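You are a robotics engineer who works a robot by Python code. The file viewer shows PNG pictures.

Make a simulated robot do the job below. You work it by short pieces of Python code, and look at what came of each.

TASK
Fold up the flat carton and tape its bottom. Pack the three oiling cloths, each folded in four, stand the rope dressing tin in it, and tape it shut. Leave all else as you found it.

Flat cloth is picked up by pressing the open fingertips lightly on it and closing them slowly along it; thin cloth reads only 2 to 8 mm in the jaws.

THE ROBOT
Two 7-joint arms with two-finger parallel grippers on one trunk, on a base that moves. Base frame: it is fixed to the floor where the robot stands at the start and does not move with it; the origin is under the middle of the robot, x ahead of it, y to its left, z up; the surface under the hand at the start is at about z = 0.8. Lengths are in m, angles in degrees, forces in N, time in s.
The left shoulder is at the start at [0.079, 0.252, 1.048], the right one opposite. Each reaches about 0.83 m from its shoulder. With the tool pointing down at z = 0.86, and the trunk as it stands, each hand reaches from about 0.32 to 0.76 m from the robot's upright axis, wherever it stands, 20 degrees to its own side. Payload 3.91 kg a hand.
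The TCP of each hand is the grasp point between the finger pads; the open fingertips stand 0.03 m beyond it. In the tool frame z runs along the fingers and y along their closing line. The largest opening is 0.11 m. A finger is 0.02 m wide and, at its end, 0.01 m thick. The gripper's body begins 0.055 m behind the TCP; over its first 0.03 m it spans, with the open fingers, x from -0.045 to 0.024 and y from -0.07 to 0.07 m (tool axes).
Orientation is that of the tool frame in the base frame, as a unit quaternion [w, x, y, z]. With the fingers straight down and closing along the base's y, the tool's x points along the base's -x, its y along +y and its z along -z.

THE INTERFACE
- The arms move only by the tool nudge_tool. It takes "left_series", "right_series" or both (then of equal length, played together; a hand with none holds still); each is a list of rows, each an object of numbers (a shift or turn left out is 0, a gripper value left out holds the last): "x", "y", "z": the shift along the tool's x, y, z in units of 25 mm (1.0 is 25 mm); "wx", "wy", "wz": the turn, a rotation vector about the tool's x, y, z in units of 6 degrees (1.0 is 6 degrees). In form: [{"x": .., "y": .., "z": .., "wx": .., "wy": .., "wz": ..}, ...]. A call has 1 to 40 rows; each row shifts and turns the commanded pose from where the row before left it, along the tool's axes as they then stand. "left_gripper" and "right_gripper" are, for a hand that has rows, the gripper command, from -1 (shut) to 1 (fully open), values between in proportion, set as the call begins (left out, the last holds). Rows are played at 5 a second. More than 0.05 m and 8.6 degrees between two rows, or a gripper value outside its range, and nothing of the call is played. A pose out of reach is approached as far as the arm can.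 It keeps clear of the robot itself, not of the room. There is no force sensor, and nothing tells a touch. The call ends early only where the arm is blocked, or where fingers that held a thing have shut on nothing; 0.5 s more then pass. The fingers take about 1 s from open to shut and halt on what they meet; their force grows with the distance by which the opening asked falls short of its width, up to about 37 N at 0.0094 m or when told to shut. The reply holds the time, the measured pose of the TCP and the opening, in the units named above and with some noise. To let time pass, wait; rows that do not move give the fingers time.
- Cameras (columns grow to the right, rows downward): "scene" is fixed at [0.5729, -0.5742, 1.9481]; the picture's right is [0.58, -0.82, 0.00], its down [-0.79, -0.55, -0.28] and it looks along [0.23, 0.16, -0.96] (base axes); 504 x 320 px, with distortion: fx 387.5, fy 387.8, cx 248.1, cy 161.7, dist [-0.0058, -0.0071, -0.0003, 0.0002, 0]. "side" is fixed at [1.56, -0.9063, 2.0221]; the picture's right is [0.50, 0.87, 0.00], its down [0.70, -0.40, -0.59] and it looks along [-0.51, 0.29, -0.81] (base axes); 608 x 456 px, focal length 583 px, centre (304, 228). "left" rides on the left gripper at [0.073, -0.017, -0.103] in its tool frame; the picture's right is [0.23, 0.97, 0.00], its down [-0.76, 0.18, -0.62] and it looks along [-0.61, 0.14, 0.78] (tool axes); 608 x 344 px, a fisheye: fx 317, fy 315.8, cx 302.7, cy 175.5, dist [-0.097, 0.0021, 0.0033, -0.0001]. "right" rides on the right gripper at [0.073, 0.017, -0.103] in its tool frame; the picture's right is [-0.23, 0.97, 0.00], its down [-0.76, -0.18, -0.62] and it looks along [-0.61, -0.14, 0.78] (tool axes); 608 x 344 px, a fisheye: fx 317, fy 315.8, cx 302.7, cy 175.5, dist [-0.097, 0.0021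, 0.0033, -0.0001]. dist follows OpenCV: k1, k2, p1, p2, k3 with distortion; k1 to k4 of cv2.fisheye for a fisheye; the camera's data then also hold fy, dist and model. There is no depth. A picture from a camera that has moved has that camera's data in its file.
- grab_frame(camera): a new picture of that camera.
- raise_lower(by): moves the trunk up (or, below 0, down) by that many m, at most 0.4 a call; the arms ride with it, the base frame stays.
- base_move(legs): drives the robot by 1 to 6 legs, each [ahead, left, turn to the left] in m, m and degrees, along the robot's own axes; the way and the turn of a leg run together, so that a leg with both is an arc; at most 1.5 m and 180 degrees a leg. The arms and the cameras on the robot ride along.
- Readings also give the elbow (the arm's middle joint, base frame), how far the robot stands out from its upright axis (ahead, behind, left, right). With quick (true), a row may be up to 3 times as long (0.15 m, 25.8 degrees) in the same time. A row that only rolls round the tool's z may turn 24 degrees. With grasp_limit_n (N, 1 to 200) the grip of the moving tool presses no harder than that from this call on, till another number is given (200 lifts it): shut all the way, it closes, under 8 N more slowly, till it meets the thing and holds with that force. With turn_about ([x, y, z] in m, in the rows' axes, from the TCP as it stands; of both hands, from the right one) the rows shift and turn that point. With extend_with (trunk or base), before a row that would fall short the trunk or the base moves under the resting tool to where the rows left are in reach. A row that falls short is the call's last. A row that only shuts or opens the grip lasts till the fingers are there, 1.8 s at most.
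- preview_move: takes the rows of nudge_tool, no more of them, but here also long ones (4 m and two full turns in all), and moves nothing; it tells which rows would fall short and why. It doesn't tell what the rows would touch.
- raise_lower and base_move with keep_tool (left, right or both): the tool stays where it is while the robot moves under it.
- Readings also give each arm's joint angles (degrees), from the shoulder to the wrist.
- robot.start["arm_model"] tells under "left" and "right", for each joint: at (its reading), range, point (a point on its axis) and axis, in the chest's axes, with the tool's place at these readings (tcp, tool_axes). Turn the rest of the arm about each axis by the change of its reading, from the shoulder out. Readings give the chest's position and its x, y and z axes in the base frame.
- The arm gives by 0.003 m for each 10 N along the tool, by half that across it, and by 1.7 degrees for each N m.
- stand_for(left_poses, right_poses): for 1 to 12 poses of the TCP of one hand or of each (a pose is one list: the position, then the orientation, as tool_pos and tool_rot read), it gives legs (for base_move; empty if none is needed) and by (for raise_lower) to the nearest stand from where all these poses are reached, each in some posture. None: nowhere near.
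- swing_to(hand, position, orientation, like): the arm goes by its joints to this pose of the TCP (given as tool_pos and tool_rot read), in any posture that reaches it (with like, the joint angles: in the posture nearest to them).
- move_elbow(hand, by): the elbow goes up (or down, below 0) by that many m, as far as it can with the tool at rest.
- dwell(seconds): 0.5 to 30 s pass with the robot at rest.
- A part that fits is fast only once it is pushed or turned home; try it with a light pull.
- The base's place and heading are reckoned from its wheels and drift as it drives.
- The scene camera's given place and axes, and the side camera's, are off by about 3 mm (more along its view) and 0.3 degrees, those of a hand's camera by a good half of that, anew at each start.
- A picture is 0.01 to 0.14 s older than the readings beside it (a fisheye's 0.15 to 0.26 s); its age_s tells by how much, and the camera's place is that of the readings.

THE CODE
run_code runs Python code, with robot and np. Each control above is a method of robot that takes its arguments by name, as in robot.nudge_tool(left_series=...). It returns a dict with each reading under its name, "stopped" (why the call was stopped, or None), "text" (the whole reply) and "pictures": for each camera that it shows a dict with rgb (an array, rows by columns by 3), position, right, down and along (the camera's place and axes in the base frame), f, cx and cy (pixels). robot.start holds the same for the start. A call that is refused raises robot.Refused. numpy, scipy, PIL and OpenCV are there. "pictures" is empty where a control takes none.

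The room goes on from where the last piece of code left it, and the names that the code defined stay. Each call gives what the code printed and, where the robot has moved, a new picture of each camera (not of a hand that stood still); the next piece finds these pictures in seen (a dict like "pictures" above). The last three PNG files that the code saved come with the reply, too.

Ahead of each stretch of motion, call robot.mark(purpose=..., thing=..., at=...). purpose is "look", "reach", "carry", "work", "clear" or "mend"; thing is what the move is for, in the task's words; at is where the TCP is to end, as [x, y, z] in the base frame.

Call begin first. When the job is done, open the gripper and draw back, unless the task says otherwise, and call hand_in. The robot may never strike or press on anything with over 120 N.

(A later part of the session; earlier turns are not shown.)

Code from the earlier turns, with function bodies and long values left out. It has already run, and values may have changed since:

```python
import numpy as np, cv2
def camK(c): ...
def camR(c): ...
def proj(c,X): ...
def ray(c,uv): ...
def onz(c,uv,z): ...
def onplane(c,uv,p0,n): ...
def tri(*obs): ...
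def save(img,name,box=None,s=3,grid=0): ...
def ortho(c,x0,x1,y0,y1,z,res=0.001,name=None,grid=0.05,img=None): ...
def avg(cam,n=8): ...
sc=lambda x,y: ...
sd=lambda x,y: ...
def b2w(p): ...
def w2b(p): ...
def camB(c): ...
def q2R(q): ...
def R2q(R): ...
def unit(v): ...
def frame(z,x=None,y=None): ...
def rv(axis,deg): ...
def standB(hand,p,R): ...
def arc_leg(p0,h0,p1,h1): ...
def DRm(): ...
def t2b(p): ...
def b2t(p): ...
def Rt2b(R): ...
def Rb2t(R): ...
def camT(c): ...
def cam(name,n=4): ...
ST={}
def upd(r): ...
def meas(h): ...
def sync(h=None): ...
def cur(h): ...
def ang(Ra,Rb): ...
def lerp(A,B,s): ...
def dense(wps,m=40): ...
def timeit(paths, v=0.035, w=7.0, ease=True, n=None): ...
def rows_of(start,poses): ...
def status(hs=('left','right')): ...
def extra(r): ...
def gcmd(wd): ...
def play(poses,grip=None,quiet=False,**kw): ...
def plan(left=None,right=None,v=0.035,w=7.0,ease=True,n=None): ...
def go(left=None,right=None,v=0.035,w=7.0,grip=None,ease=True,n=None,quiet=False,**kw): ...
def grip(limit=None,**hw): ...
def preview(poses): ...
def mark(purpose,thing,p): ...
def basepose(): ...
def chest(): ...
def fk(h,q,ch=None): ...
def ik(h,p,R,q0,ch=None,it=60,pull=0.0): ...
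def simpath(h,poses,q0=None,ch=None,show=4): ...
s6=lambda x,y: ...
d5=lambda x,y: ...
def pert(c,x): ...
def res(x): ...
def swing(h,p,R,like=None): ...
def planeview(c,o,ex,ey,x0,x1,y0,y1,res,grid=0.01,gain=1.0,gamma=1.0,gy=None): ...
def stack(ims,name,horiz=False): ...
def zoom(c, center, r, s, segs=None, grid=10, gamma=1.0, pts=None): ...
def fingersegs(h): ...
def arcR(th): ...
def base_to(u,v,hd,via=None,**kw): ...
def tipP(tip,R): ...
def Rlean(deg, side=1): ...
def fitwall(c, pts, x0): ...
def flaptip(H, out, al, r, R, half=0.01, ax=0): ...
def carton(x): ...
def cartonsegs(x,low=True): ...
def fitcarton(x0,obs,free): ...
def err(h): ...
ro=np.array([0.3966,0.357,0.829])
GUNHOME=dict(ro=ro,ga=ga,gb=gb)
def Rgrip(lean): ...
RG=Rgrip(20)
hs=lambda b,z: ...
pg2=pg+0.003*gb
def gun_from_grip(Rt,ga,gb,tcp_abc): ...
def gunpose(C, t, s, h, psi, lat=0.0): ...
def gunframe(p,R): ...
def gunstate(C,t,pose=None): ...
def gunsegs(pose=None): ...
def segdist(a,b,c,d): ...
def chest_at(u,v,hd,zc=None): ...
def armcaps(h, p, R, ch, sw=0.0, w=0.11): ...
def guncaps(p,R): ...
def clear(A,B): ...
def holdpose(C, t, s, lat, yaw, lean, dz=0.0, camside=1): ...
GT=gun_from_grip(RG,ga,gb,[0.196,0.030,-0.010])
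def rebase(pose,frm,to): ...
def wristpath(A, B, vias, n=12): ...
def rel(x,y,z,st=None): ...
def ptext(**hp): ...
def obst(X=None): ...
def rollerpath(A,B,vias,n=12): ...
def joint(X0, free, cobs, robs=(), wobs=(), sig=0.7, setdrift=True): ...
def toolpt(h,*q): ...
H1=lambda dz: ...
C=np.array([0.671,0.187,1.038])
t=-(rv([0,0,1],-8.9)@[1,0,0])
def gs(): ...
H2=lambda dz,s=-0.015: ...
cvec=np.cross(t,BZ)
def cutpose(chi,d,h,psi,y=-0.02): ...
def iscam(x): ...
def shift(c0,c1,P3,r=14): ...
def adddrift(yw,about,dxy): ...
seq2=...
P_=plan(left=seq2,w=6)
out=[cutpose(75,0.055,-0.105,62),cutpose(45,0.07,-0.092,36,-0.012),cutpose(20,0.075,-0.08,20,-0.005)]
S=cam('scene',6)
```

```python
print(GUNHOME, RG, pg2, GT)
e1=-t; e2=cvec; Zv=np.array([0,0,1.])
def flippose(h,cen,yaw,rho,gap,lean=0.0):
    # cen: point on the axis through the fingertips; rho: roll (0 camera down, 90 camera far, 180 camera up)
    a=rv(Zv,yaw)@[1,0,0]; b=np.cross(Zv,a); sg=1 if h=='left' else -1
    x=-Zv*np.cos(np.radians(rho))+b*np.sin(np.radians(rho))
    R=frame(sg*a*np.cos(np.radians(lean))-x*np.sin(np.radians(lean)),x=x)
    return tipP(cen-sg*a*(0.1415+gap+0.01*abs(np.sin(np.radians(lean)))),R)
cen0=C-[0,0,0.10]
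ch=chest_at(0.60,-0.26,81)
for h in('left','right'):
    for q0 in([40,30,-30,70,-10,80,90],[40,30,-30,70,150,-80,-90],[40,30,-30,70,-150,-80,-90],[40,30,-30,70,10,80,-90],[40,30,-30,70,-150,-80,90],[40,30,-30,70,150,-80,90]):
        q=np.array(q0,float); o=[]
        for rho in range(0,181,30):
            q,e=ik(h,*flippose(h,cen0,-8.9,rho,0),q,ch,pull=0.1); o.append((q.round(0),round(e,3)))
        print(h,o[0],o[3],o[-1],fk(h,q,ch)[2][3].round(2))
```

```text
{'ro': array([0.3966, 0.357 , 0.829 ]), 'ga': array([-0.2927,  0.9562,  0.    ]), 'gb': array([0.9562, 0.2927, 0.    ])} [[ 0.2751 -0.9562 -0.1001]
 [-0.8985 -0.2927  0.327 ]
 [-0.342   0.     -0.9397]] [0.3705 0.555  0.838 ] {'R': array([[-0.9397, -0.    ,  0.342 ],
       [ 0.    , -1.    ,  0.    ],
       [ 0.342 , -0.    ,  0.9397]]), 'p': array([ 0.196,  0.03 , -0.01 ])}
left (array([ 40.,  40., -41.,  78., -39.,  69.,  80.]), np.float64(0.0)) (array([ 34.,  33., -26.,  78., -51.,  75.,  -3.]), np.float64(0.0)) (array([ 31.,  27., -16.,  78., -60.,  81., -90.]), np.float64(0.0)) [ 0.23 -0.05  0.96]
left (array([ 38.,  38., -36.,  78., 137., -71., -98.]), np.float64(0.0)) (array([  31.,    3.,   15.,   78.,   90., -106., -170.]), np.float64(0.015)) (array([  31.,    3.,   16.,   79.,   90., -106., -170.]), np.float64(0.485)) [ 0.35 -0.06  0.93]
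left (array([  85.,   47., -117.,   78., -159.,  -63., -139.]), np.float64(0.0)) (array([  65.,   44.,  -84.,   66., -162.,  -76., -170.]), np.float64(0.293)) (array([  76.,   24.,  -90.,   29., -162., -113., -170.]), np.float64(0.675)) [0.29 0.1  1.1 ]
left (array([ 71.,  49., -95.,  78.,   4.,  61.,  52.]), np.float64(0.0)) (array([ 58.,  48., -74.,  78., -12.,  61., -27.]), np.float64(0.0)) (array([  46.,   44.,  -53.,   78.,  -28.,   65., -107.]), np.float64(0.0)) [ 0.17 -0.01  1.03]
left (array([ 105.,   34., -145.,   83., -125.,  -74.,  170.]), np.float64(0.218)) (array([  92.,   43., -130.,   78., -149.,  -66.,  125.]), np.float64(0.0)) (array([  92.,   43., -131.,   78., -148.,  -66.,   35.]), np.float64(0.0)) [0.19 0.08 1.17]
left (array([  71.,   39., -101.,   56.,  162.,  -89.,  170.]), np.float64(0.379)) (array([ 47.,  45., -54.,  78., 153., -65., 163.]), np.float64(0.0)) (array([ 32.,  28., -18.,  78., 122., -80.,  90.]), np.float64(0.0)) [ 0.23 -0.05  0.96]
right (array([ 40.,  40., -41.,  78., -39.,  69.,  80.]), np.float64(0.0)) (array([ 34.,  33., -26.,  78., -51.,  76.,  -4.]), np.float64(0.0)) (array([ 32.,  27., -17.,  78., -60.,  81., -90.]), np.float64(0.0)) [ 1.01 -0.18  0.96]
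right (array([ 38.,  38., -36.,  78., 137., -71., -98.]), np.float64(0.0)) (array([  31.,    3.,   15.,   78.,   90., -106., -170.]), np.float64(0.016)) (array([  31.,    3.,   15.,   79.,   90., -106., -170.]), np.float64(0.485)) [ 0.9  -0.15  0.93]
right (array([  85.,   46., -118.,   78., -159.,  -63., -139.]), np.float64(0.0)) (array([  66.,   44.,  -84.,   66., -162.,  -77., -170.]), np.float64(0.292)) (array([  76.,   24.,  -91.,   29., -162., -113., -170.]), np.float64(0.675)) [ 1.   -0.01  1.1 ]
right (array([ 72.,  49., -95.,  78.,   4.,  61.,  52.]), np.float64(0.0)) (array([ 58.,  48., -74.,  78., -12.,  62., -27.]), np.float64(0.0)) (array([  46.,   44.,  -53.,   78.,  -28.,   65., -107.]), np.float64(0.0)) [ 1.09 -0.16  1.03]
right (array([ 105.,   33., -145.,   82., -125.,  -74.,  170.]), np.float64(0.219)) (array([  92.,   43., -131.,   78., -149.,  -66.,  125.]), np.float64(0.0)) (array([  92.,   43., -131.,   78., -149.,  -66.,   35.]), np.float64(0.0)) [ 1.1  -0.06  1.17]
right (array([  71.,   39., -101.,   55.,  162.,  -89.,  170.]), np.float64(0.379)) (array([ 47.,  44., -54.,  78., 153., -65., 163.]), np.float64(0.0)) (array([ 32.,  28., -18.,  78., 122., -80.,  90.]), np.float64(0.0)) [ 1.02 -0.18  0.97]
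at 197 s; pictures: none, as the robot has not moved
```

```python
def boxclear(caps,cen,Rb,half):
    out=[]
    for a,b,r in caps:
        Pn=(np.linspace(a,b,15)-cen)@Rb; d=np.abs(Pn)-half
        out.append((np.linalg.norm(np.maximum(d,0),axis=1)+np.minimum(d.max(1),0)).min()-r)
    return np.array(out)
def qcaps(h,q,ch=None,w=0.11):
    p,R,pts,axs=fk(h,q,ch); sg=1 if h=='left' else -1; S_,E,W=pts[1],pts[3],p-0.19*R[:,2]; f=unit(W-E); T=lambda *q:p+R@np.array(q)
    caps=[(S_,E,0.06),(E,E+0.12*f,0.055),(E+0.15*f,E+0.19*f,0.072),(W,W,0.058),(T(-0.01,-0.05,-0.085),T(-0.01,0.05,-0.085),0.042),(T(0.073,-sg*0.017,-0.11),T(0.03,0,-0.13),0.022)]
    caps+=[(T(0,k*(w/2+.006),0.02),T(0,k*(w/2+.006),-0.055),0.010) for k in(-1,1)]
    return caps
def benchclear(caps): return boxclear(caps,np.array([0.75,0.36,0.77]),np.eye(3),np.array([0.75,0.36,0.03]))
def check(h,poses,q0=None,ch=None,box=None,show=3,w=0.11):
    q=np.array(ST[h+'_joint angles'] if q0 is None else q0,float)
    for i,(p,R) in enumerate(poses):
        q,e=ik(h,np.asarray(p),R,q,ch,pull=0.1); cp=qcaps(h,q,ch,w)
        if i%show==0 or i==len(poses)-1 or e>2e-3:
            print(h[0],i,q.round(0),'card %.3f bench %.3f'%(clear(cp,obst()),benchclear(cp).min()),'' if box is None else 'box %.3f(%d)'%(boxclear(cp,*box).min(),boxclear(cp,*box).argmin()),'' if e<2e-3 else 'FAIL %.3f'%e)
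    return q
BOX=(C-[0,0,0.119],rv(Zv,-8.9),np.array([0.1415,0.102,0.119]))
def gunflat(o,adeg):
    a=rv(Zv,adeg)@[1,0,0]; c=-Zv; b=np.cross(c,a); G=np.stack([a,b,c],1)
    return np.array(o)+G@GT['p'],G@GT['R']
print(gunflat(ro,107.02)[0])
PARK=gunflat([0.10,0.10,0.829],95)
A0=cur('right'); A1=flippose('right',cen0,-8.9,0,0.035)
wr=[(A0[0]+[0.03,-0.01,0.035],lerp(A0,A1,0.08)[1]),(np.array([0.84,0.20,1.10]),lerp(A0,A1,0.45)[1]),(np.array([0.89,0.155,1.02]),lerp(A0,A1,0.85)[1]),A1]
B0=cur('left'); B1=(np.array([0.20,0.25,0.93]),PARK[1])
Bm=lerp(B0,B1,0.3); Bm=(Bm[0]+[-0.02,0,0.01],rv(Zv,32)@Bm[1]); Bn=lerp(B0,B1,0.65); Bn=(Bn[0]+[-0.02,0,0.01],rv(Zv,18)@Bn[1])
P_=plan(left=[Bm,Bn,B1],right=wr)
qr=check('right',P_['right'],box=BOX); ql=check('left',P_['left'],box=BOX,w=0.022,show=2)
print([ (round(boxclear(guncaps(*q),*BOX).min(),3),round(benchclear(guncaps(*q)).min(),3)) for q in P_['left'][::3]])
preview(P_)
```

```text
[0.3679 0.5532 0.839 ]
r 0 [ 102.   15.  -92.   59.  126. -101. -109.] card 0.126 bench 0.243 box 0.005(7) 
r 3 [ 105.   22.  -93.   68.  132.  -97. -105.] card 0.152 bench 0.266 box 0.028(7) 
r 6 [ 93.  40. -77.  87. 131. -90. -92.] card 0.198 bench 0.269 box 0.031(7) 
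r 9 [ 70.  55. -54. 104. 131. -80. -83.] card 0.251 bench 0.267 box 0.053(6) 
r 12 [ 37.  62. -29. 114. 131. -66. -83.] card 0.266 bench 0.205 box 0.020(6) 
r 15 [  2.  52.  -1. 120. 127. -58. -83.] card 0.272 bench 0.143 box 0.033(6) 
r 18 [ -4.  37.   3. 117. 119. -60. -84.] card 0.249 bench 0.088 box 0.036(6) 
r 21 [ -7.  27.   5. 113. 115. -61. -87.] card 0.228 bench 0.043 box 0.035(7) 
l 0 [ 35.  48. -28.  95.  -5.   0. 127.] card 0.289 bench 0.159 box 0.153(5) 
l 2 [ 37.  51. -31.  99.   1. -15. 121.] card 0.303 bench 0.164 box 0.156(5) 
l 4 [ 39.  52. -33. 102.   4. -30. 114.] card 0.312 bench 0.170 box 0.159(5) 
l 6 [ 42.  53. -35. 102.   9. -38. 108.] card 0.313 bench 0.174 box 0.165(5) 
l 8 [ 48.  58. -42. 100.  24. -36.  96.] card 0.333 bench 0.177 box 0.181(5) 
l 10 [ 56.  62. -51.  96.  41. -36.  79.] card 0.338 bench 0.170 box 0.199(5) 
l 12 [ 63.  62. -57.  92.  57. -39.  61.] card 0.341 bench 0.158 box 0.216(5) 
l 14 [ 67.  61. -60.  88.  66. -44.  47.] card 0.340 bench 0.147 box 0.231(5) 
l 16 [ 69.  59. -62.  84.  70. -50.  34.] card 0.336 bench 0.134 box 0.243(5) 
l 18 [ 72.  57. -64.  79.  72. -57.  23.] card 0.331 bench 0.119 box 0.241(4) 
l 20 [ 75.  54. -67.  75.  71. -64.  13.] card 0.326 bench 0.105 box 0.239(4) 
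l 21 [ 75.  53. -68.  74.  71. -65.  10.] card 0.325 bench 0.101 box 0.238(4) 
[(np.float64(0.064), np.float64(0.139)), (np.float64(0.093), np.float64(0.115)), (np.float64(0.116), np.float64(0.092)), (np.float64(0.143), np.float64(0.077)), (np.float64(0.171), np.float64(0.073)), (np.float64(0.186), np.float64(0.071)), (np.float64(0.205), np.float64(0.072)), (np.float64(0.223), np.float64(0.06))]
every row is in reach
at 197 s; pictures: scene, side
```

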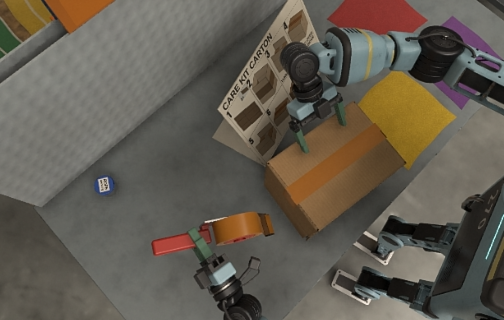

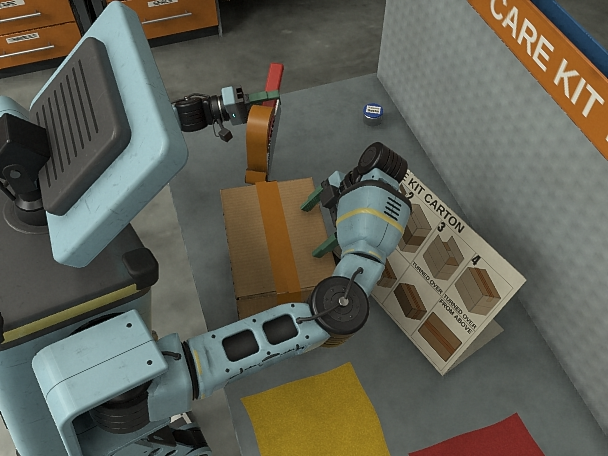

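```python
mark('carry','tape gun',PARK[0])
play(P_)
```

```text
left p [0.201  0.2501 0.9307] z [-0.029  0.342 -0.939] x [ 0.083 -0.936 -0.343] err mm [1.  0.1 0.7] deg 0.1 w 0.0217 q [84.4, 54.4, -83.0, 74.2, 77.6, -59.6, 12.6] elb [ 0.2  -0.12  1.17]
right p [0.8757 0.1541 0.9389] z [-0.988  0.154 -0.003] x [ 0.003 -0.003 -1.   ] err mm [ 0.7 -0.9  0.9] deg 0.2 w 0.1094 q [-2.6, 55.1, -19.2, 113.4, 151.7, -38.5, -113.6] elb [ 1.26 -0.1   1.04]
at 203 s; pictures: scene, right, left, side
```

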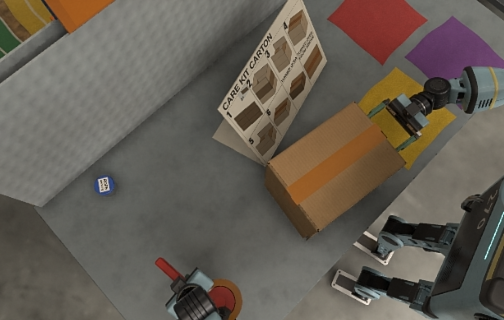

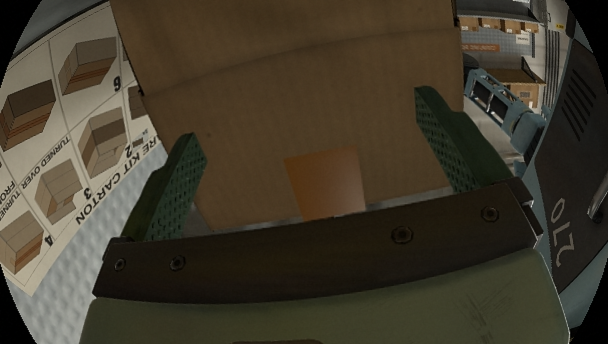

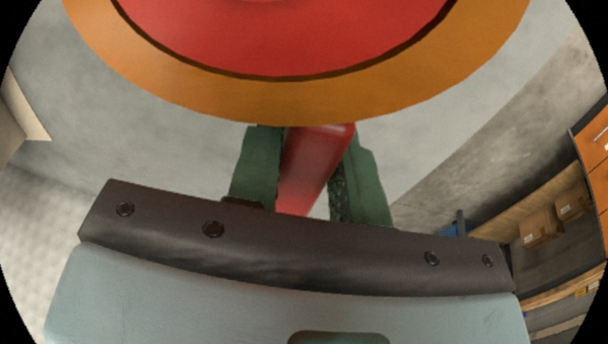

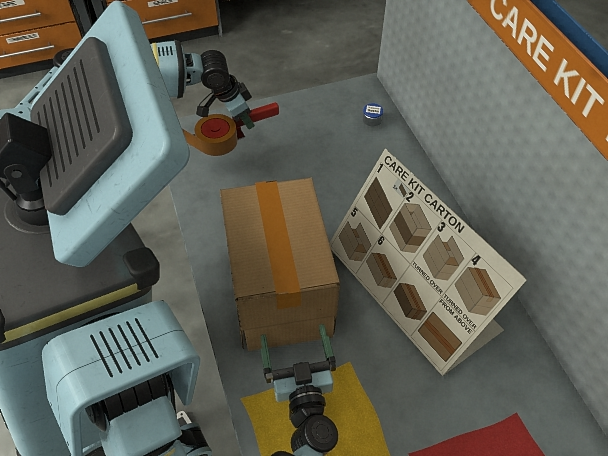

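```python
def snap():
    return dict(S=cam('scene',6),D=cam('side',6),pose={h:meas(h) for h in('left','right')})
def redrift(pre,pts,apply=True,r=12):
    # pts: (hand, tool-frame point, camera key)
    now=dict(S=cam('scene',6),D=cam('side',6)); A=[];B=[]
    for h,q,k in pts:
        p0,R0=pre['pose'][h]; p1,R1=meas(h); P3=p0+R0@np.array(q); d,dd=shift(pre[k],now[k],P3,r); told=p1+R1@np.array(q)
        print(h,q,k,d,(dd*1000).round(1),'told',((told-P3)*1000).round(1)); A.append(told); B.append(P3+dd)
    A=np.array(A)[:,:2];B=np.array(B)[:,:2]; a=A-A.mean(0); b=B-B.mean(0)
    yw=np.degrees(np.arctan2((a[:,0]*b[:,1]-a[:,1]*b[:,0]).sum(),(a*b).sum())); print('drift',yw,B.mean(0)-A.mean(0))
    if apply: adddrift(yw,A.mean(0),B.mean(0)-A.mean(0))
pre=snap()
mark('carry','tape gun',PARK[0])
base_to(0.62,-0.25,83,keep_tool='both')
redrift(pre,[('left',(-0.07,0,0.03),'S'),('left',(-0.07,0,0.03),'D'),('right',(0,0.06,-0.03),'S'),('right',(0,-0.06,-0.03),'S'),('right',(0,0,-0.07),'D')],apply=False)
```

```text
base (array([ 0.623 , -0.2482]), np.float64(82.50487374005374)) [0.5, 0.28, 0.64, 0.55]
left p [0.2028 0.2525 0.9309] z [-0.03   0.339 -0.94 ] x [ 0.075 -0.937 -0.34 ] err mm [0. 0. 0.] deg 0.0 w 0.0217 q [76.8, 79.6, -82.6, 106.4, 65.2, -59.0, 45.9] elb [ 0.06 -0.07  1.2 ]
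right p [0.8768 0.1535 0.9386] z [-0.987  0.161  0.   ] x [ 0.     0.001 -1.   ] err mm [0. 0. 0.] deg 0.0 w 0.1094 q [34.0, 44.8, -36.2, 83.1, 143.0, -68.8, -101.3] elb [ 1.11 -0.17  1.01]
left (-0.07, 0, 0.03) S [-1.25  1.5 ] [-4.7 -0.6  0. ] told [ 2.4  2.4 -0. ]
left (-0.07, 0, 0.03) D [-1.   -1.25] [-5.7 -1.  -0. ] told [ 2.4  2.4 -0. ]
right (0, 0.06, -0.03) S [-1.75  1.75] [-7.4  0.1  0. ] told [ 0.7 -0.8 -0.6]
right (0, -0.06, -0.03) S [-1.75  1.75] [-7.6 -0.   0. ] told [ 1.5 -0.9 -0.2]
right (0, 0, -0.07) D [-0.75 -2.75] [-5.8  0.4  0. ] told [ 1.  -1.1 -0.5]
drift 0.3225350788807246 [-0.0078 -0.0006]
at 206 s; pictures: scene, right, side
```

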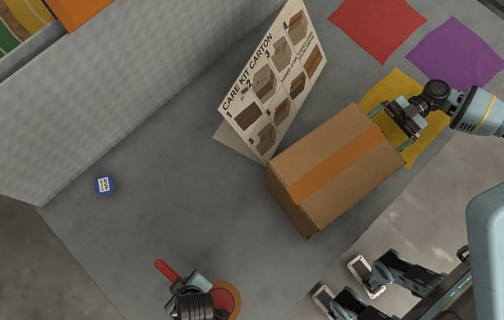

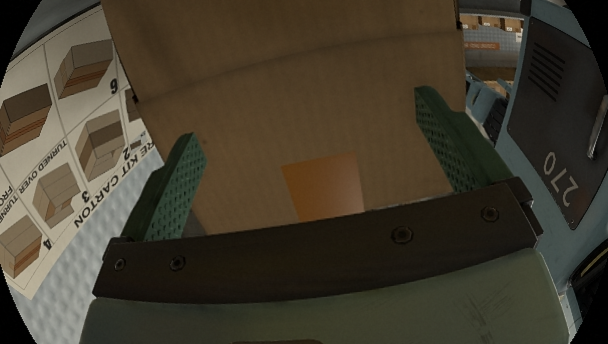

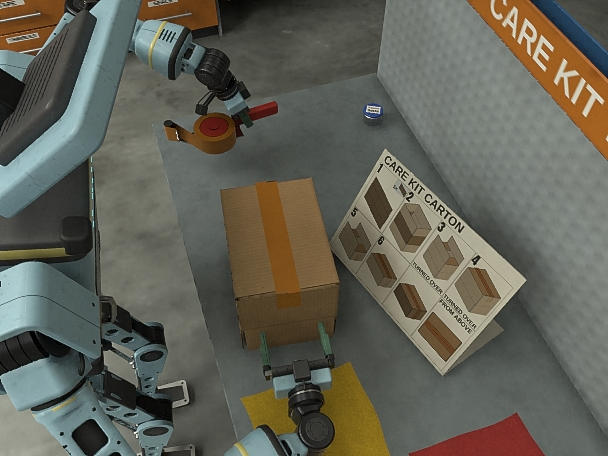

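```python
adddrift(0.32,(0.6,0.2),(-0.0078,-0.0006))
PARK=gunflat([0.10,0.10,0.829],95)
mark('carry','tape gun',PARK[0])
go(left=[(PARK[0]+[0.012,-0.006,0.045],PARK[1]),(PARK[0]+[0,0,0.012],PARK[1])],v=0.03,quiet=True)
go(left=[(PARK[0]+[0,0,0.0005],PARK[1])],v=0.008)
```

```text
left p [0.1125 0.2983 0.8392] z [-0.029  0.339 -0.94 ] x [ 0.08  -0.937 -0.34 ] err mm [-0.3  0.5 -0.3] deg 0.2 w 0.0217 q [69.0, 70.0, -83.0, 76.5, 75.3, -44.3, 24.6] elb [ 0.08 -0.04  1.16]
at 209 s; pictures: scene, right, left, side
```

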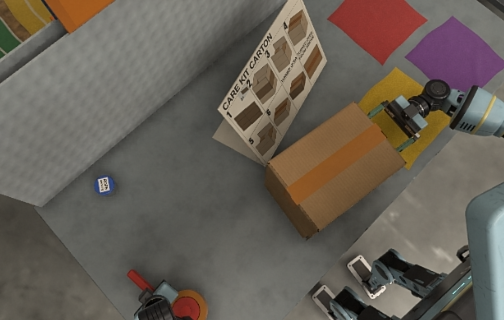

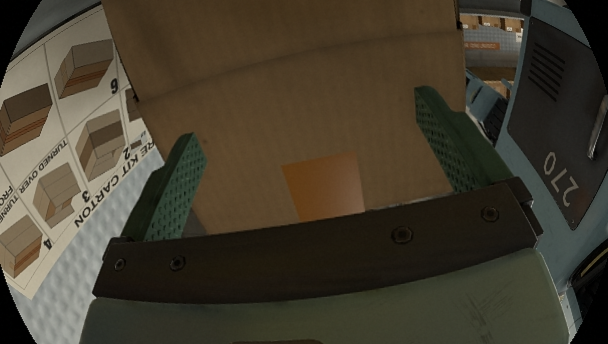

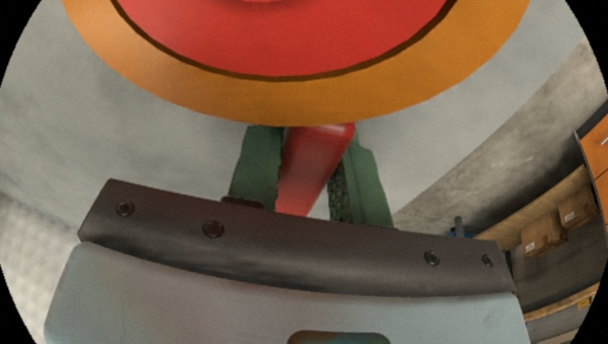

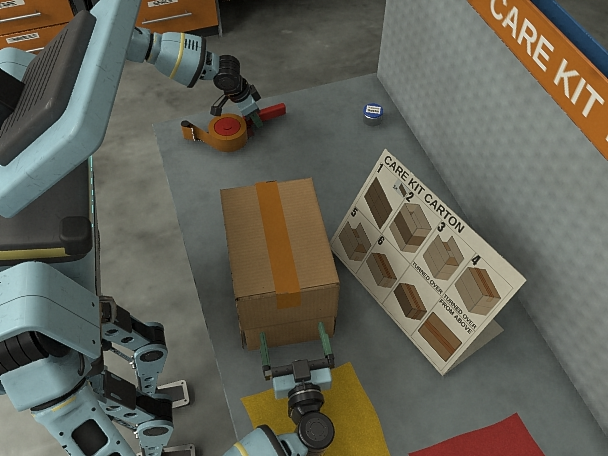

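```python
for k in range(3):
    p,R=cur('left'); go(left=[(p-[0,0,0.0025],R)],quiet=True); e=err('left'); print(e,ang(meas('left')[1],cur('left')[1]))
    if e[2]>0.6: break
status(['left'])
```

```text
[-0.9037 -0.2217  0.3   ] 0.1540605619015194
[-0.8048 -0.2069  2.7   ] 0.15406056190151934
left p [0.112  0.2977 0.8372] z [-0.029  0.339 -0.94 ] x [ 0.08  -0.937 -0.34 ] err mm [-0.8 -0.2  2.7] deg 0.2 w 0.0217 q [68.7, 69.8, -83.0, 76.1, 75.3, -44.1, 24.4] elb [ 0.08 -0.04  1.16]
at 210 s; pictures: scene, right, side
```

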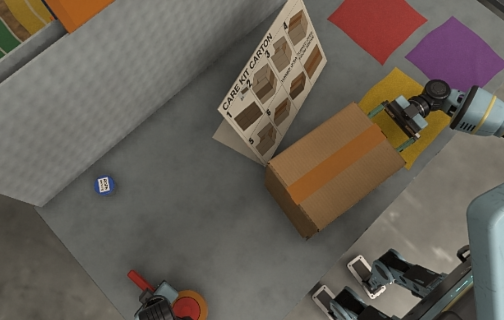

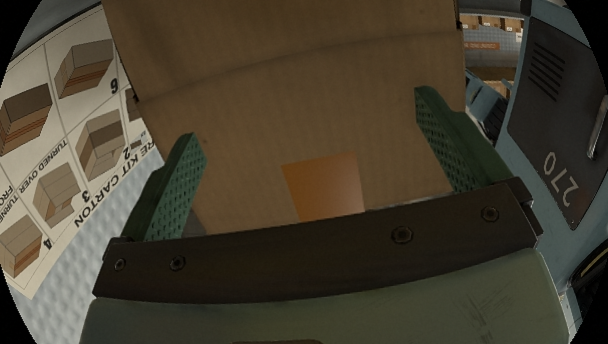

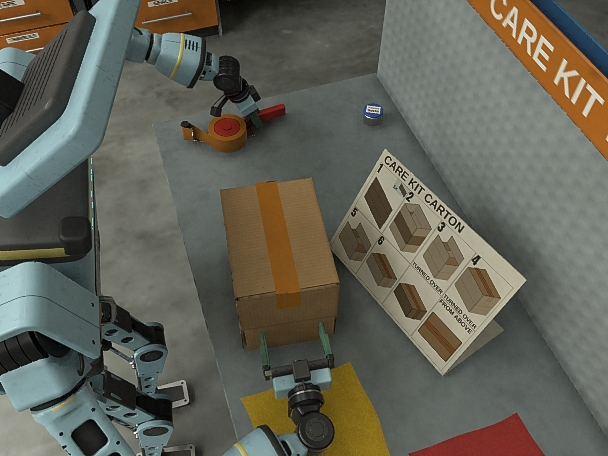

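```python
PARKED=meas('left'); GCAPS=guncaps(*PARKED)
p,R=meas('left'); mark('clear','tape gun',p+[0,0,0.07])
play({'left':[(p+[0,0,0.0005],R)]*3},{'left':0.07})
A0=cur('left'); A1=flippose('left',cen0,-8.9,0,0.03)
wl=[(A0[0]+[0,-0.005,0.06],A0[1]),(np.array([0.25,0.28,0.97]),lerp(A0,A1,0.4)[1]),(np.array([0.39,0.24,0.975]),lerp(A0,A1,0.85)[1]),A1]
P_=plan(left=wl); q=np.array(ST['left_joint angles'])
for i,(p,R) in enumerate(P_['left']):
    q,e=ik('left',p,R,q,pull=0.1); cp=qcaps('left',q)
    if i%2==0: print(i,q.round(0),'gun %.3f bench %.3f box %.3f'%(clear(cp,GCAPS),benchclear(cp).min(),boxclear(cp,*BOX).min()),e>2e-3)
preview(P_)
```

```text
left p [0.112  0.2977 0.8372] z [-0.029  0.339 -0.94 ] x [ 0.08  -0.937 -0.34 ] err mm [ 0.   0.  -0.5] deg 0.0 w 0.0699 q [68.7, 69.9, -83.0, 76.3, 75.2, -44.1, 24.5] elb [ 0.08 -0.04  1.16]
0 [ 69.  72. -82.  79.  75. -46.  25.] gun 0.026 bench 0.026 box 0.328 False
2 [ 71.  77. -78.  87.  78. -49.  22.] gun 0.042 bench 0.074 box 0.320 False
4 [ 69.  80. -76.  93.  88. -41.  10.] gun 0.043 bench 0.090 box 0.293 False
6 [ 66.  82. -73.  96. 102. -35.  -8.] gun 0.069 bench 0.108 box 0.257 False
8 [ 61.  82. -67.  98. 120. -33. -30.] gun 0.095 bench 0.128 box 0.219 False
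10 [ 45.  78. -51.  97. 135. -36. -52.] gun 0.080 bench 0.132 box 0.185 False
12 [ 27.  67. -26.  94. 132. -48. -62.] gun 0.068 bench 0.136 box 0.155 False
14 [ 25.  53. -14.  90. 126. -63. -68.] gun 0.064 bench 0.116 box 0.126 False
16 [ 27.  41. -10.  86. 123. -76. -76.] gun 0.063 bench 0.096 box 0.096 False
18 [ 30.  30. -13.  79. 121. -84. -87.] gun 0.051 bench 0.053 box 0.043 False
every row is in reach
at 210 s; pictures: scene, left, side
```

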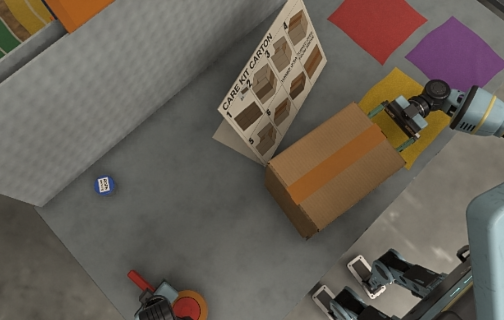

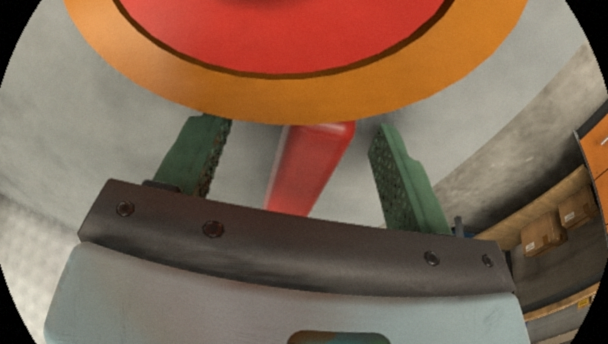

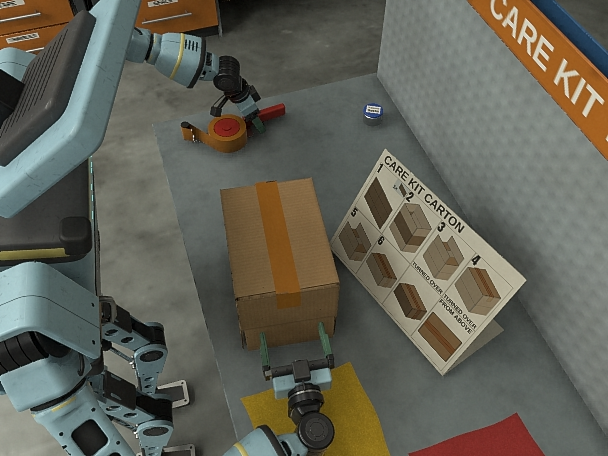

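```python
mark('reach','carton',flippose('left',cen0,-8.9,0,0)[0])
play(P_,{'left':0.11})
S=cam('scene',6); D=cam('side',6); Lc=cam('left',4); Rc=cam('right',4)
def boxsegs(cen,Rb,half):
    sg=[np.array([a,b,c]) for a in(-1,1) for b in(-1,1) for c in(-1,1)]
    return [(cen+Rb@(half*a),cen+Rb@(half*b)) for i,a in enumerate(sg) for b in sg[i+1:] if np.abs(a-b).sum()==2]
sg=boxsegs(*BOX)+fingersegs('left')+fingersegs('right')
stack([zoom(S,C-[0,0,0.05],(110,95),4,sg,20),zoom(D,C-[0,0,0.08],(80,125),4,sg,20)],'a.png',True)
stack([zoom(c,(304,172),(304,172),2,boxsegs(*BOX),50,0.7) for c in(Lc,Rc)],'b.png')
```

```text
left p [0.4715 0.2179 0.9381] z [ 0.988 -0.152 -0.003] x [-0.003  0.003 -1.   ] err mm [-0.4 -0.3  0.1] deg 0.3 w 0.1098 q [39.2, 41.8, -38.9, 77.2, 141.9, -73.7, -100.9] elb [ 0.18 -0.03  1.01]
at 215 s; pictures: scene, left, side, a.png, b.png
```

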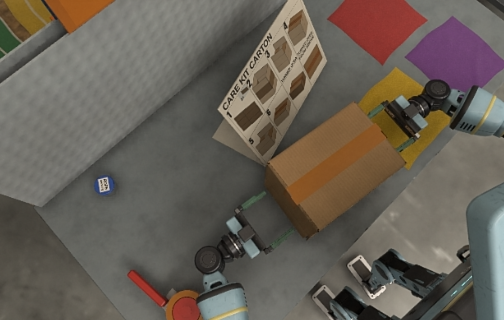

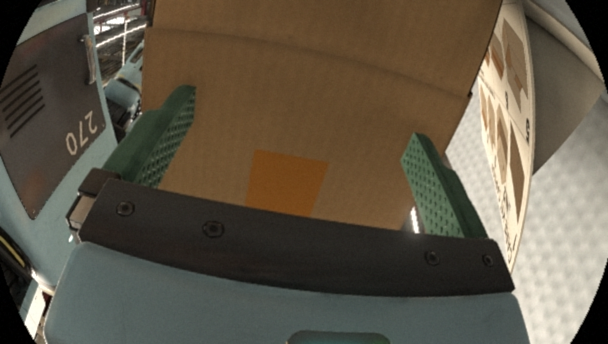

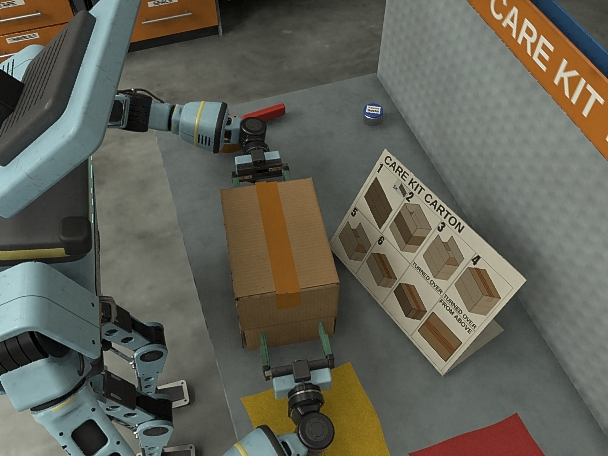

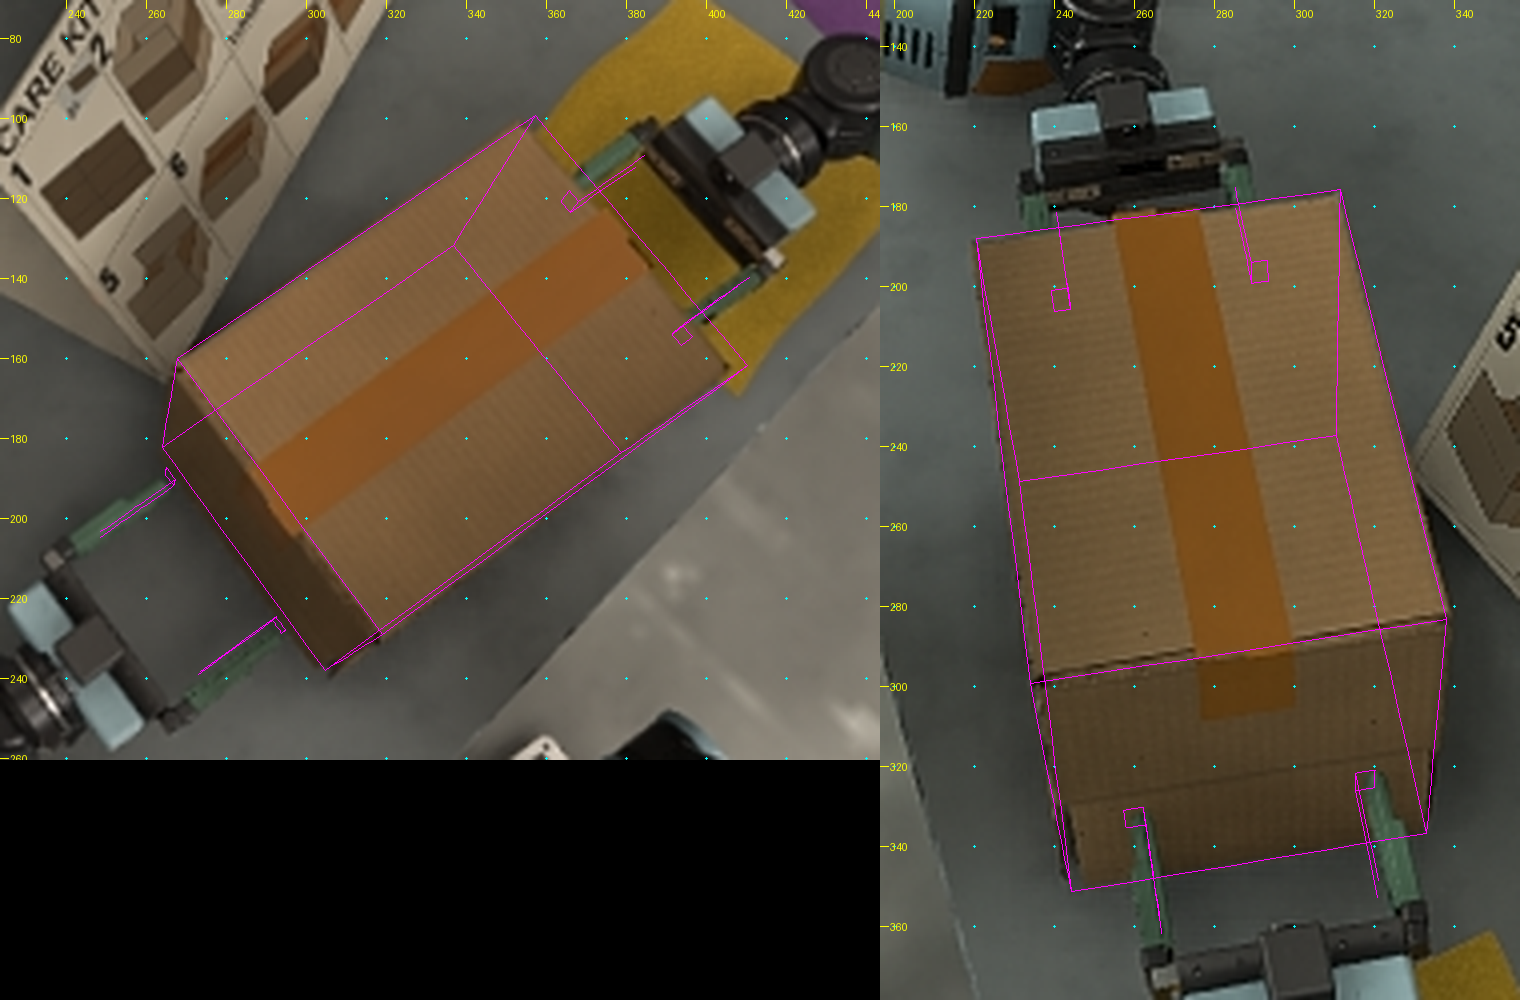

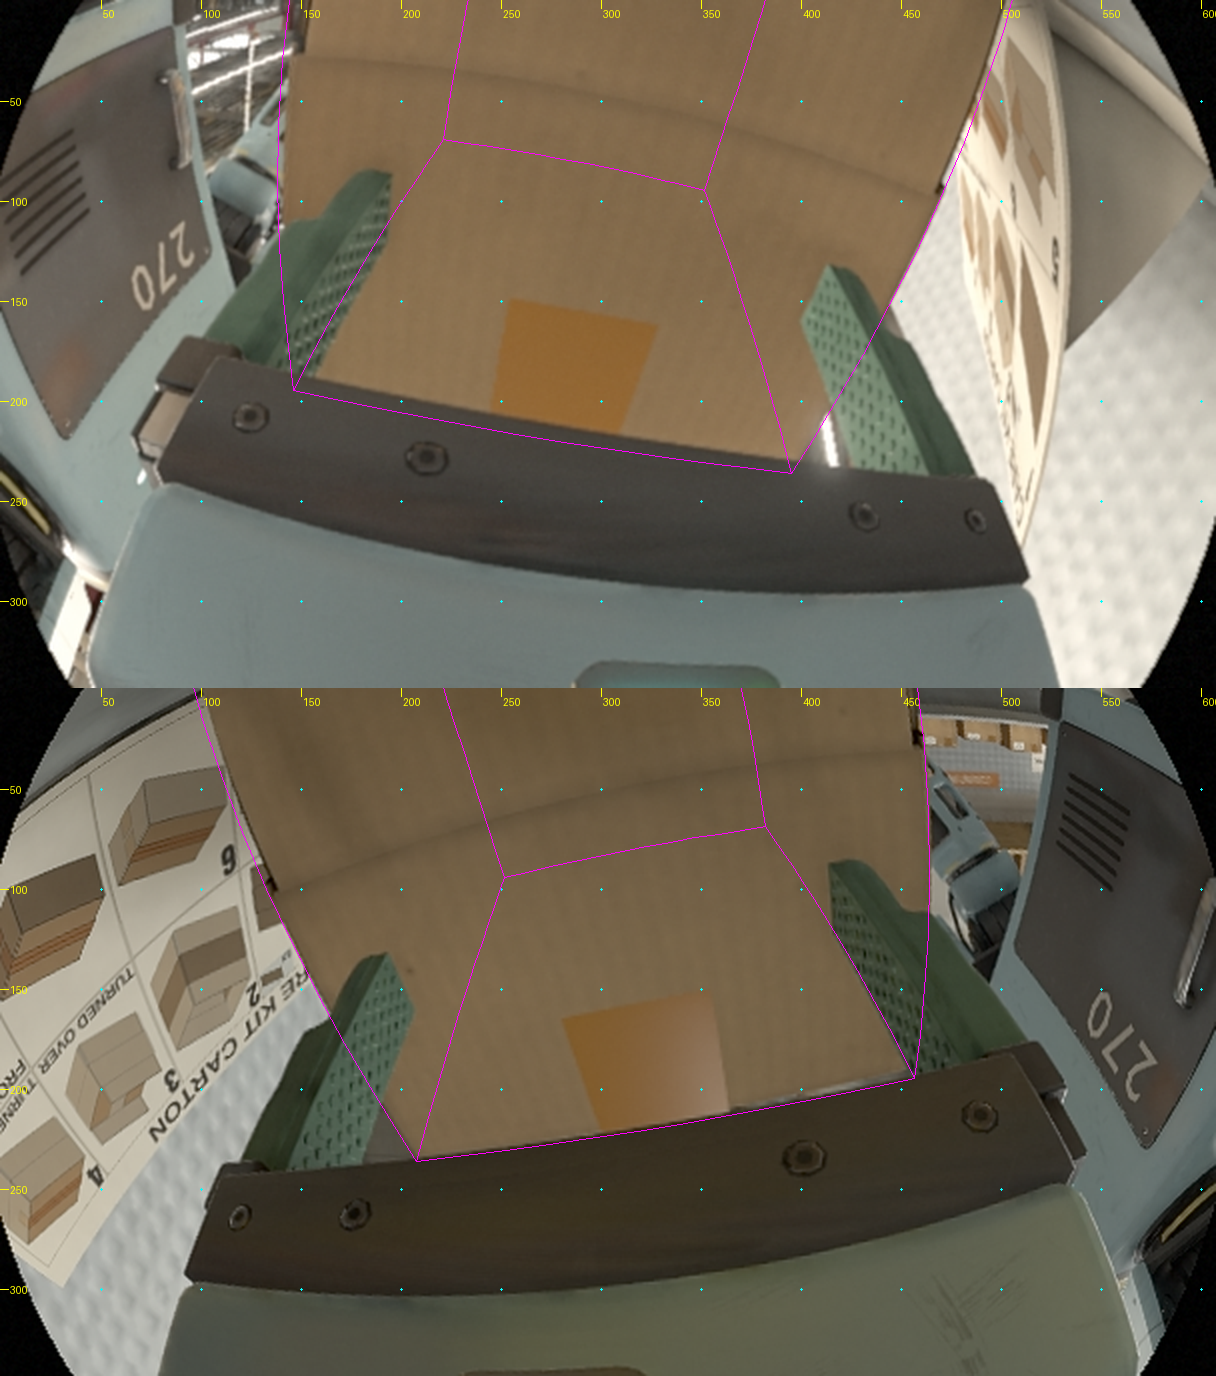

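```python
def both(cen,yaw,rho,gap,lean=0.0): return {h:flippose(h,cen,yaw,-rho,gap,lean) for h in('left','right')}
def squeeze():
    out=[]
    for h in('left','right'):
        p,R=meas(h); c=cur(h); out.append(-(p-c[0])@R[:,2]*1000)
    return np.array(out)
def gob(Bs,**kw): return go(left=[b['left'] for b in Bs],right=[b['right'] for b in Bs],**kw)
mark('reach','carton',flippose('left',cen0,-8.9,0,0)[0])
gap=0.002; gob([both(cen0,-8.9,0,gap)],v=0.012,quiet=True); print(gap,squeeze())
for k in range(5):
    s_=squeeze().mean()
    if s_>2.0: break
    gap-=0.003 if s_<0.5 else 0.0018
    gob([both(cen0,-8.9,0,gap)],quiet=True); print(gap,squeeze())
status()
```

```text
0.002 [1.1744 0.4973]
0.0002000000000000001 [2.1545 2.0465]
left p [0.4992 0.2134 0.9384] z [ 0.987 -0.16  -0.003] x [-0.003  0.003 -1.   ] err mm [-2.2 -0.1  0.4] deg 0.4 w 0.1098 q [39.3, 39.6, -39.5, 79.2, 139.9, -70.8, -99.4] elb [ 0.19 -0.03  1.01]
right p [0.8428 0.1608 0.9384] z [-0.986  0.164 -0.001] x [ 0.001  0.004 -1.   ] err mm [2.1 0.3 0.4] deg 0.6 w 0.1098 q [34.3, 42.3, -37.0, 84.6, 140.8, -65.2, -99.8] elb [ 1.09 -0.17  1.  ]
at 217 s; pictures: scene, right, left, side
```

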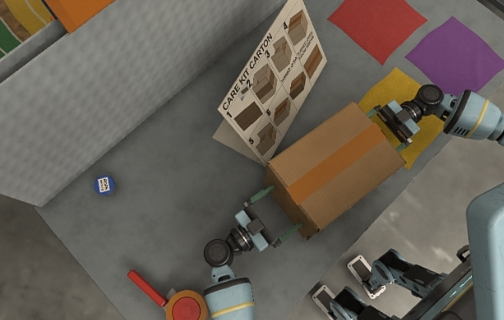

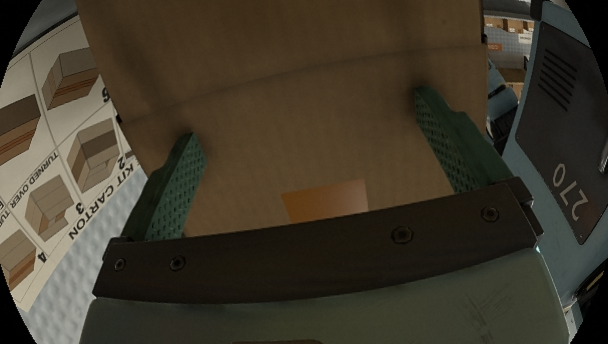

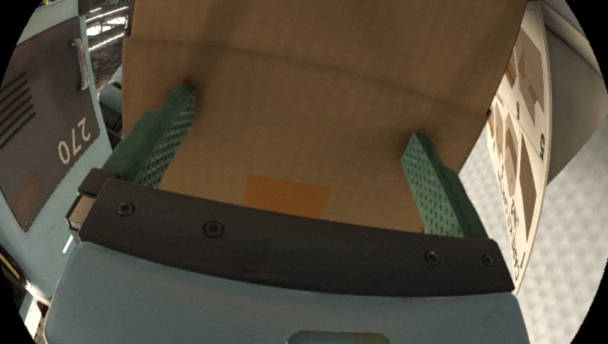

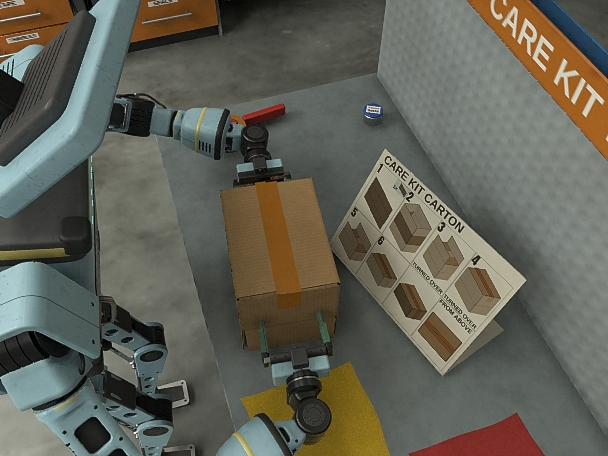

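```python
gap=-0.0007; cen1=cen0+[0,0,0.065]
mark('carry','carton',flippose('left',cen0-[0,0,0.036],-8.9,-180,0)[0])
gob([both(cen0,-8.9,0,gap)],quiet=True)
gob([both(cen1,-8.9,0,gap)],v=0.02); print(squeeze())
```

```text
left p [0.4998 0.213  1.002 ] z [ 0.986 -0.167  0.001] x [ 0.001  0.001 -1.   ] err mm [-2.4 -0.4 -1. ] deg 0.7 w 0.1098 q [41.6, 44.2, -38.6, 88.7, 141.6, -66.8, -91.4] elb [ 0.17 -0.03  1.03]
right p [0.8427 0.1609 1.0024] z [-0.986  0.166 -0.002] x [ 0.001 -0.003 -1.   ] err mm [ 3.   0.3 -0.6] deg 0.7 w 0.1098 q [36.8, 47.5, -36.2, 94.4, 142.3, -60.6, -91.4] elb [ 1.11 -0.17  1.03]
[2.3249 2.9131]
at 219 s; pictures: scene, right, left, side
```

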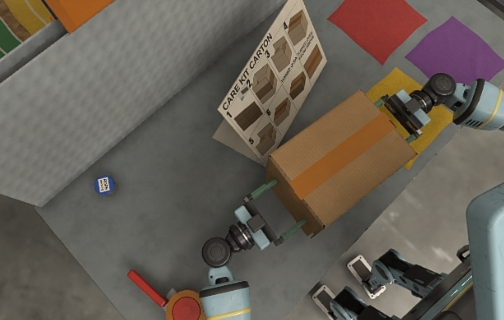

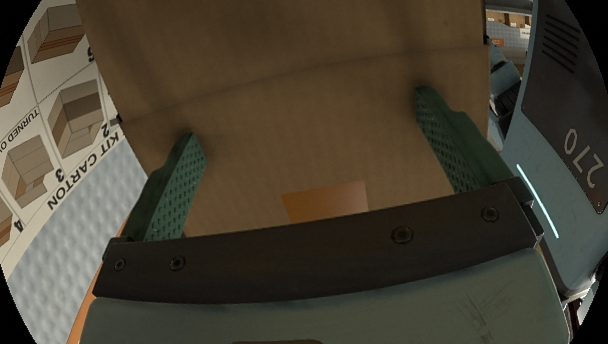

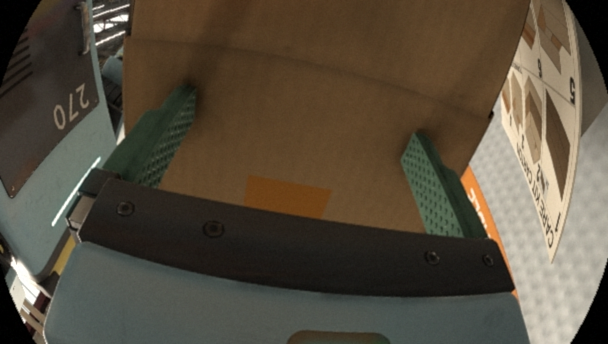

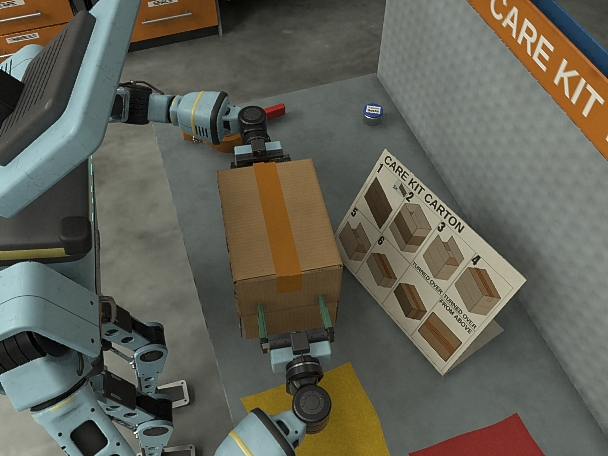

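```python
Bs=[both(cen1,-8.9,r,gap) for r in range(15,181,15)]
P_=plan(left=[b['left'] for b in Bs],right=[b['right'] for b in Bs],w=7.5)
check('left',P_['left'],show=6); check('right',P_['right'],show=6); preview(P_)
play(P_); print(squeeze())
```

```text
l 0 [ 38.  40. -31.  89. 135. -69. -83.] card 0.149 bench 0.109  
l 6 [ 33.  31. -16.  89. 122. -78. -33.] card 0.149 bench 0.116  
l 12 [ 32.  29. -14.  89. 120. -80.  12.] card 0.179 bench 0.111  
l 18 [ 32.  28. -13.  89. 119. -80.  55.] card 0.179 bench 0.112  
l 24 [ 32.  28. -14.  89. 120. -80.  98.] card 0.152 bench 0.112  
l 25 [ 32.  28. -13.  89. 119. -80. 102.] card 0.151 bench 0.112  
r 0 [ 33.  43. -28.  94. 135. -65. -83.] card 0.244 bench 0.109  
r 6 [ 28.  32. -14.  94. 122. -74. -32.] card 0.239 bench 0.115  
r 12 [ 27.  30. -11.  94. 119. -77.  13.] card 0.263 bench 0.111  
r 18 [ 27.  29. -10.  94. 118. -77.  56.] card 0.283 bench 0.111  
r 24 [ 27.  29. -10.  94. 118. -77. 100.] card 0.248 bench 0.111  
r 25 [ 27.  29. -10.  94. 118. -77. 103.] card 0.246 bench 0.110  
every row is in reach
left p [0.4988 0.2153 1.0027] z [ 0.99  -0.14  -0.003] x [ 0.003 -0.003  1.   ] err mm [-3.5  1.9 -0.3] deg 0.9 w 0.1098 q [43.6, 46.6, -42.9, 89.5, 145.2, -63.6, 86.2] elb [ 0.16 -0.02  1.04]
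right p [0.8417 0.1583 1.0025] z [-0.99   0.143 -0.001] x [-0.001 -0.003  1.   ] err mm [ 2.  -2.3 -0.5] deg 0.7 w 0.1098 q [40.2, 49.8, -41.8, 94.1, 146.6, -59.9, 85.1] elb [ 1.12 -0.16  1.04]
[3.6995 2.2823]
at 224 s; pictures: scene, right, left, side
```

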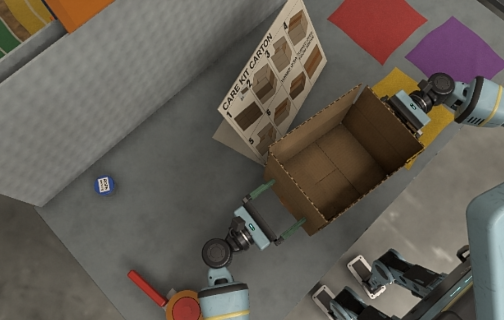

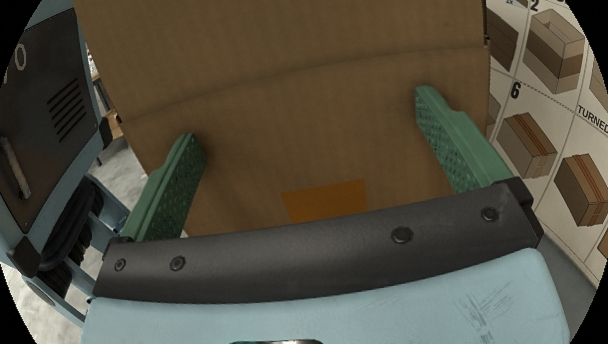

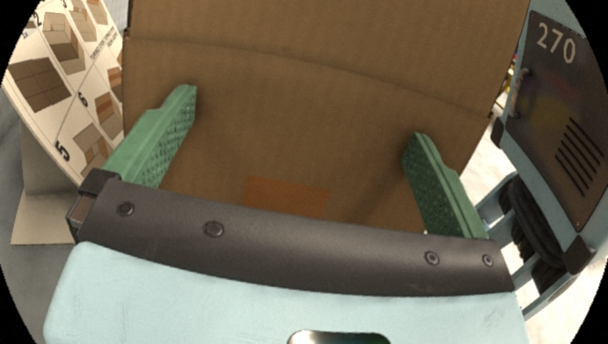

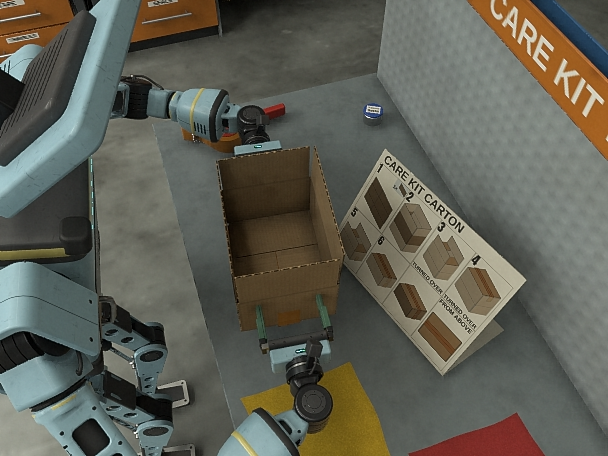

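```python
cen2=np.array([0.555,0.19,0.90])
Bs=[both(cen1*0.5+cen2*0.5+[0,0,0.03],-8.9,180,gap-0.0003,12),both(cen2+[0,0,0.018],-8.9,180,gap-0.0005,20)]
P_=plan(left=[b['left'] for b in Bs],right=[b['right'] for b in Bs],v=0.022,w=4)
q=check('left',P_['left'],show=3); print(clear(qcaps('left',q),GCAPS)); check('right',P_['right'],show=3)
mark('carry','carton',both(cen2,-8.9,180,gap,20)['left'][0])
play(P_); print(squeeze())
```

```text
l 0 [ 39.  43. -34.  89. 137. -68.  92.] card 0.151 bench 0.140  
l 3 [ 35.  45. -24.  89. 125. -77.  97.] card 0.166 bench 0.149  
l 6 [ 33.  46. -22.  82. 120. -83.  92.] card 0.183 bench 0.112  
l 7 [ 33.  46. -22.  81. 119. -83.  91.] card 0.187 bench 0.106  
0.06128436593552475
r 0 [ 36.  46. -35.  96. 137. -60.  92.] card 0.242 bench 0.141  
r 3 [ 40.  42. -40. 101. 119. -54. 106.] card 0.217 bench 0.148  
r 6 [ 41.  37. -46.  99. 108. -51. 111.] card 0.181 bench 0.112  
r 7 [ 41.  36. -47.  99. 105. -50. 112.] card 0.176 bench 0.106  
left p [0.3816 0.2175 0.9278] z [ 0.929 -0.145 -0.34 ] x [ 0.336 -0.053  0.941] err mm [-3.6  0.9 -0.5] deg 0.1 w 0.1098 q [43.8, 56.2, -45.0, 80.6, 135.4, -73.5, 82.0] elb [ 0.12 -0.04  1.07]
right p [0.7278 0.1626 0.9281] z [-0.928  0.146 -0.343] x [-0.34   0.05   0.939] err mm [ 3.  -0.8 -0.2] deg 0.2 w 0.1094 q [51.0, 42.1, -61.9, 99.0, 117.3, -41.1, 106.3] elb [ 1.09 -0.11  1.04]
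[3.3294 2.8411]
at 226 s; pictures: scene, right, left, side
```

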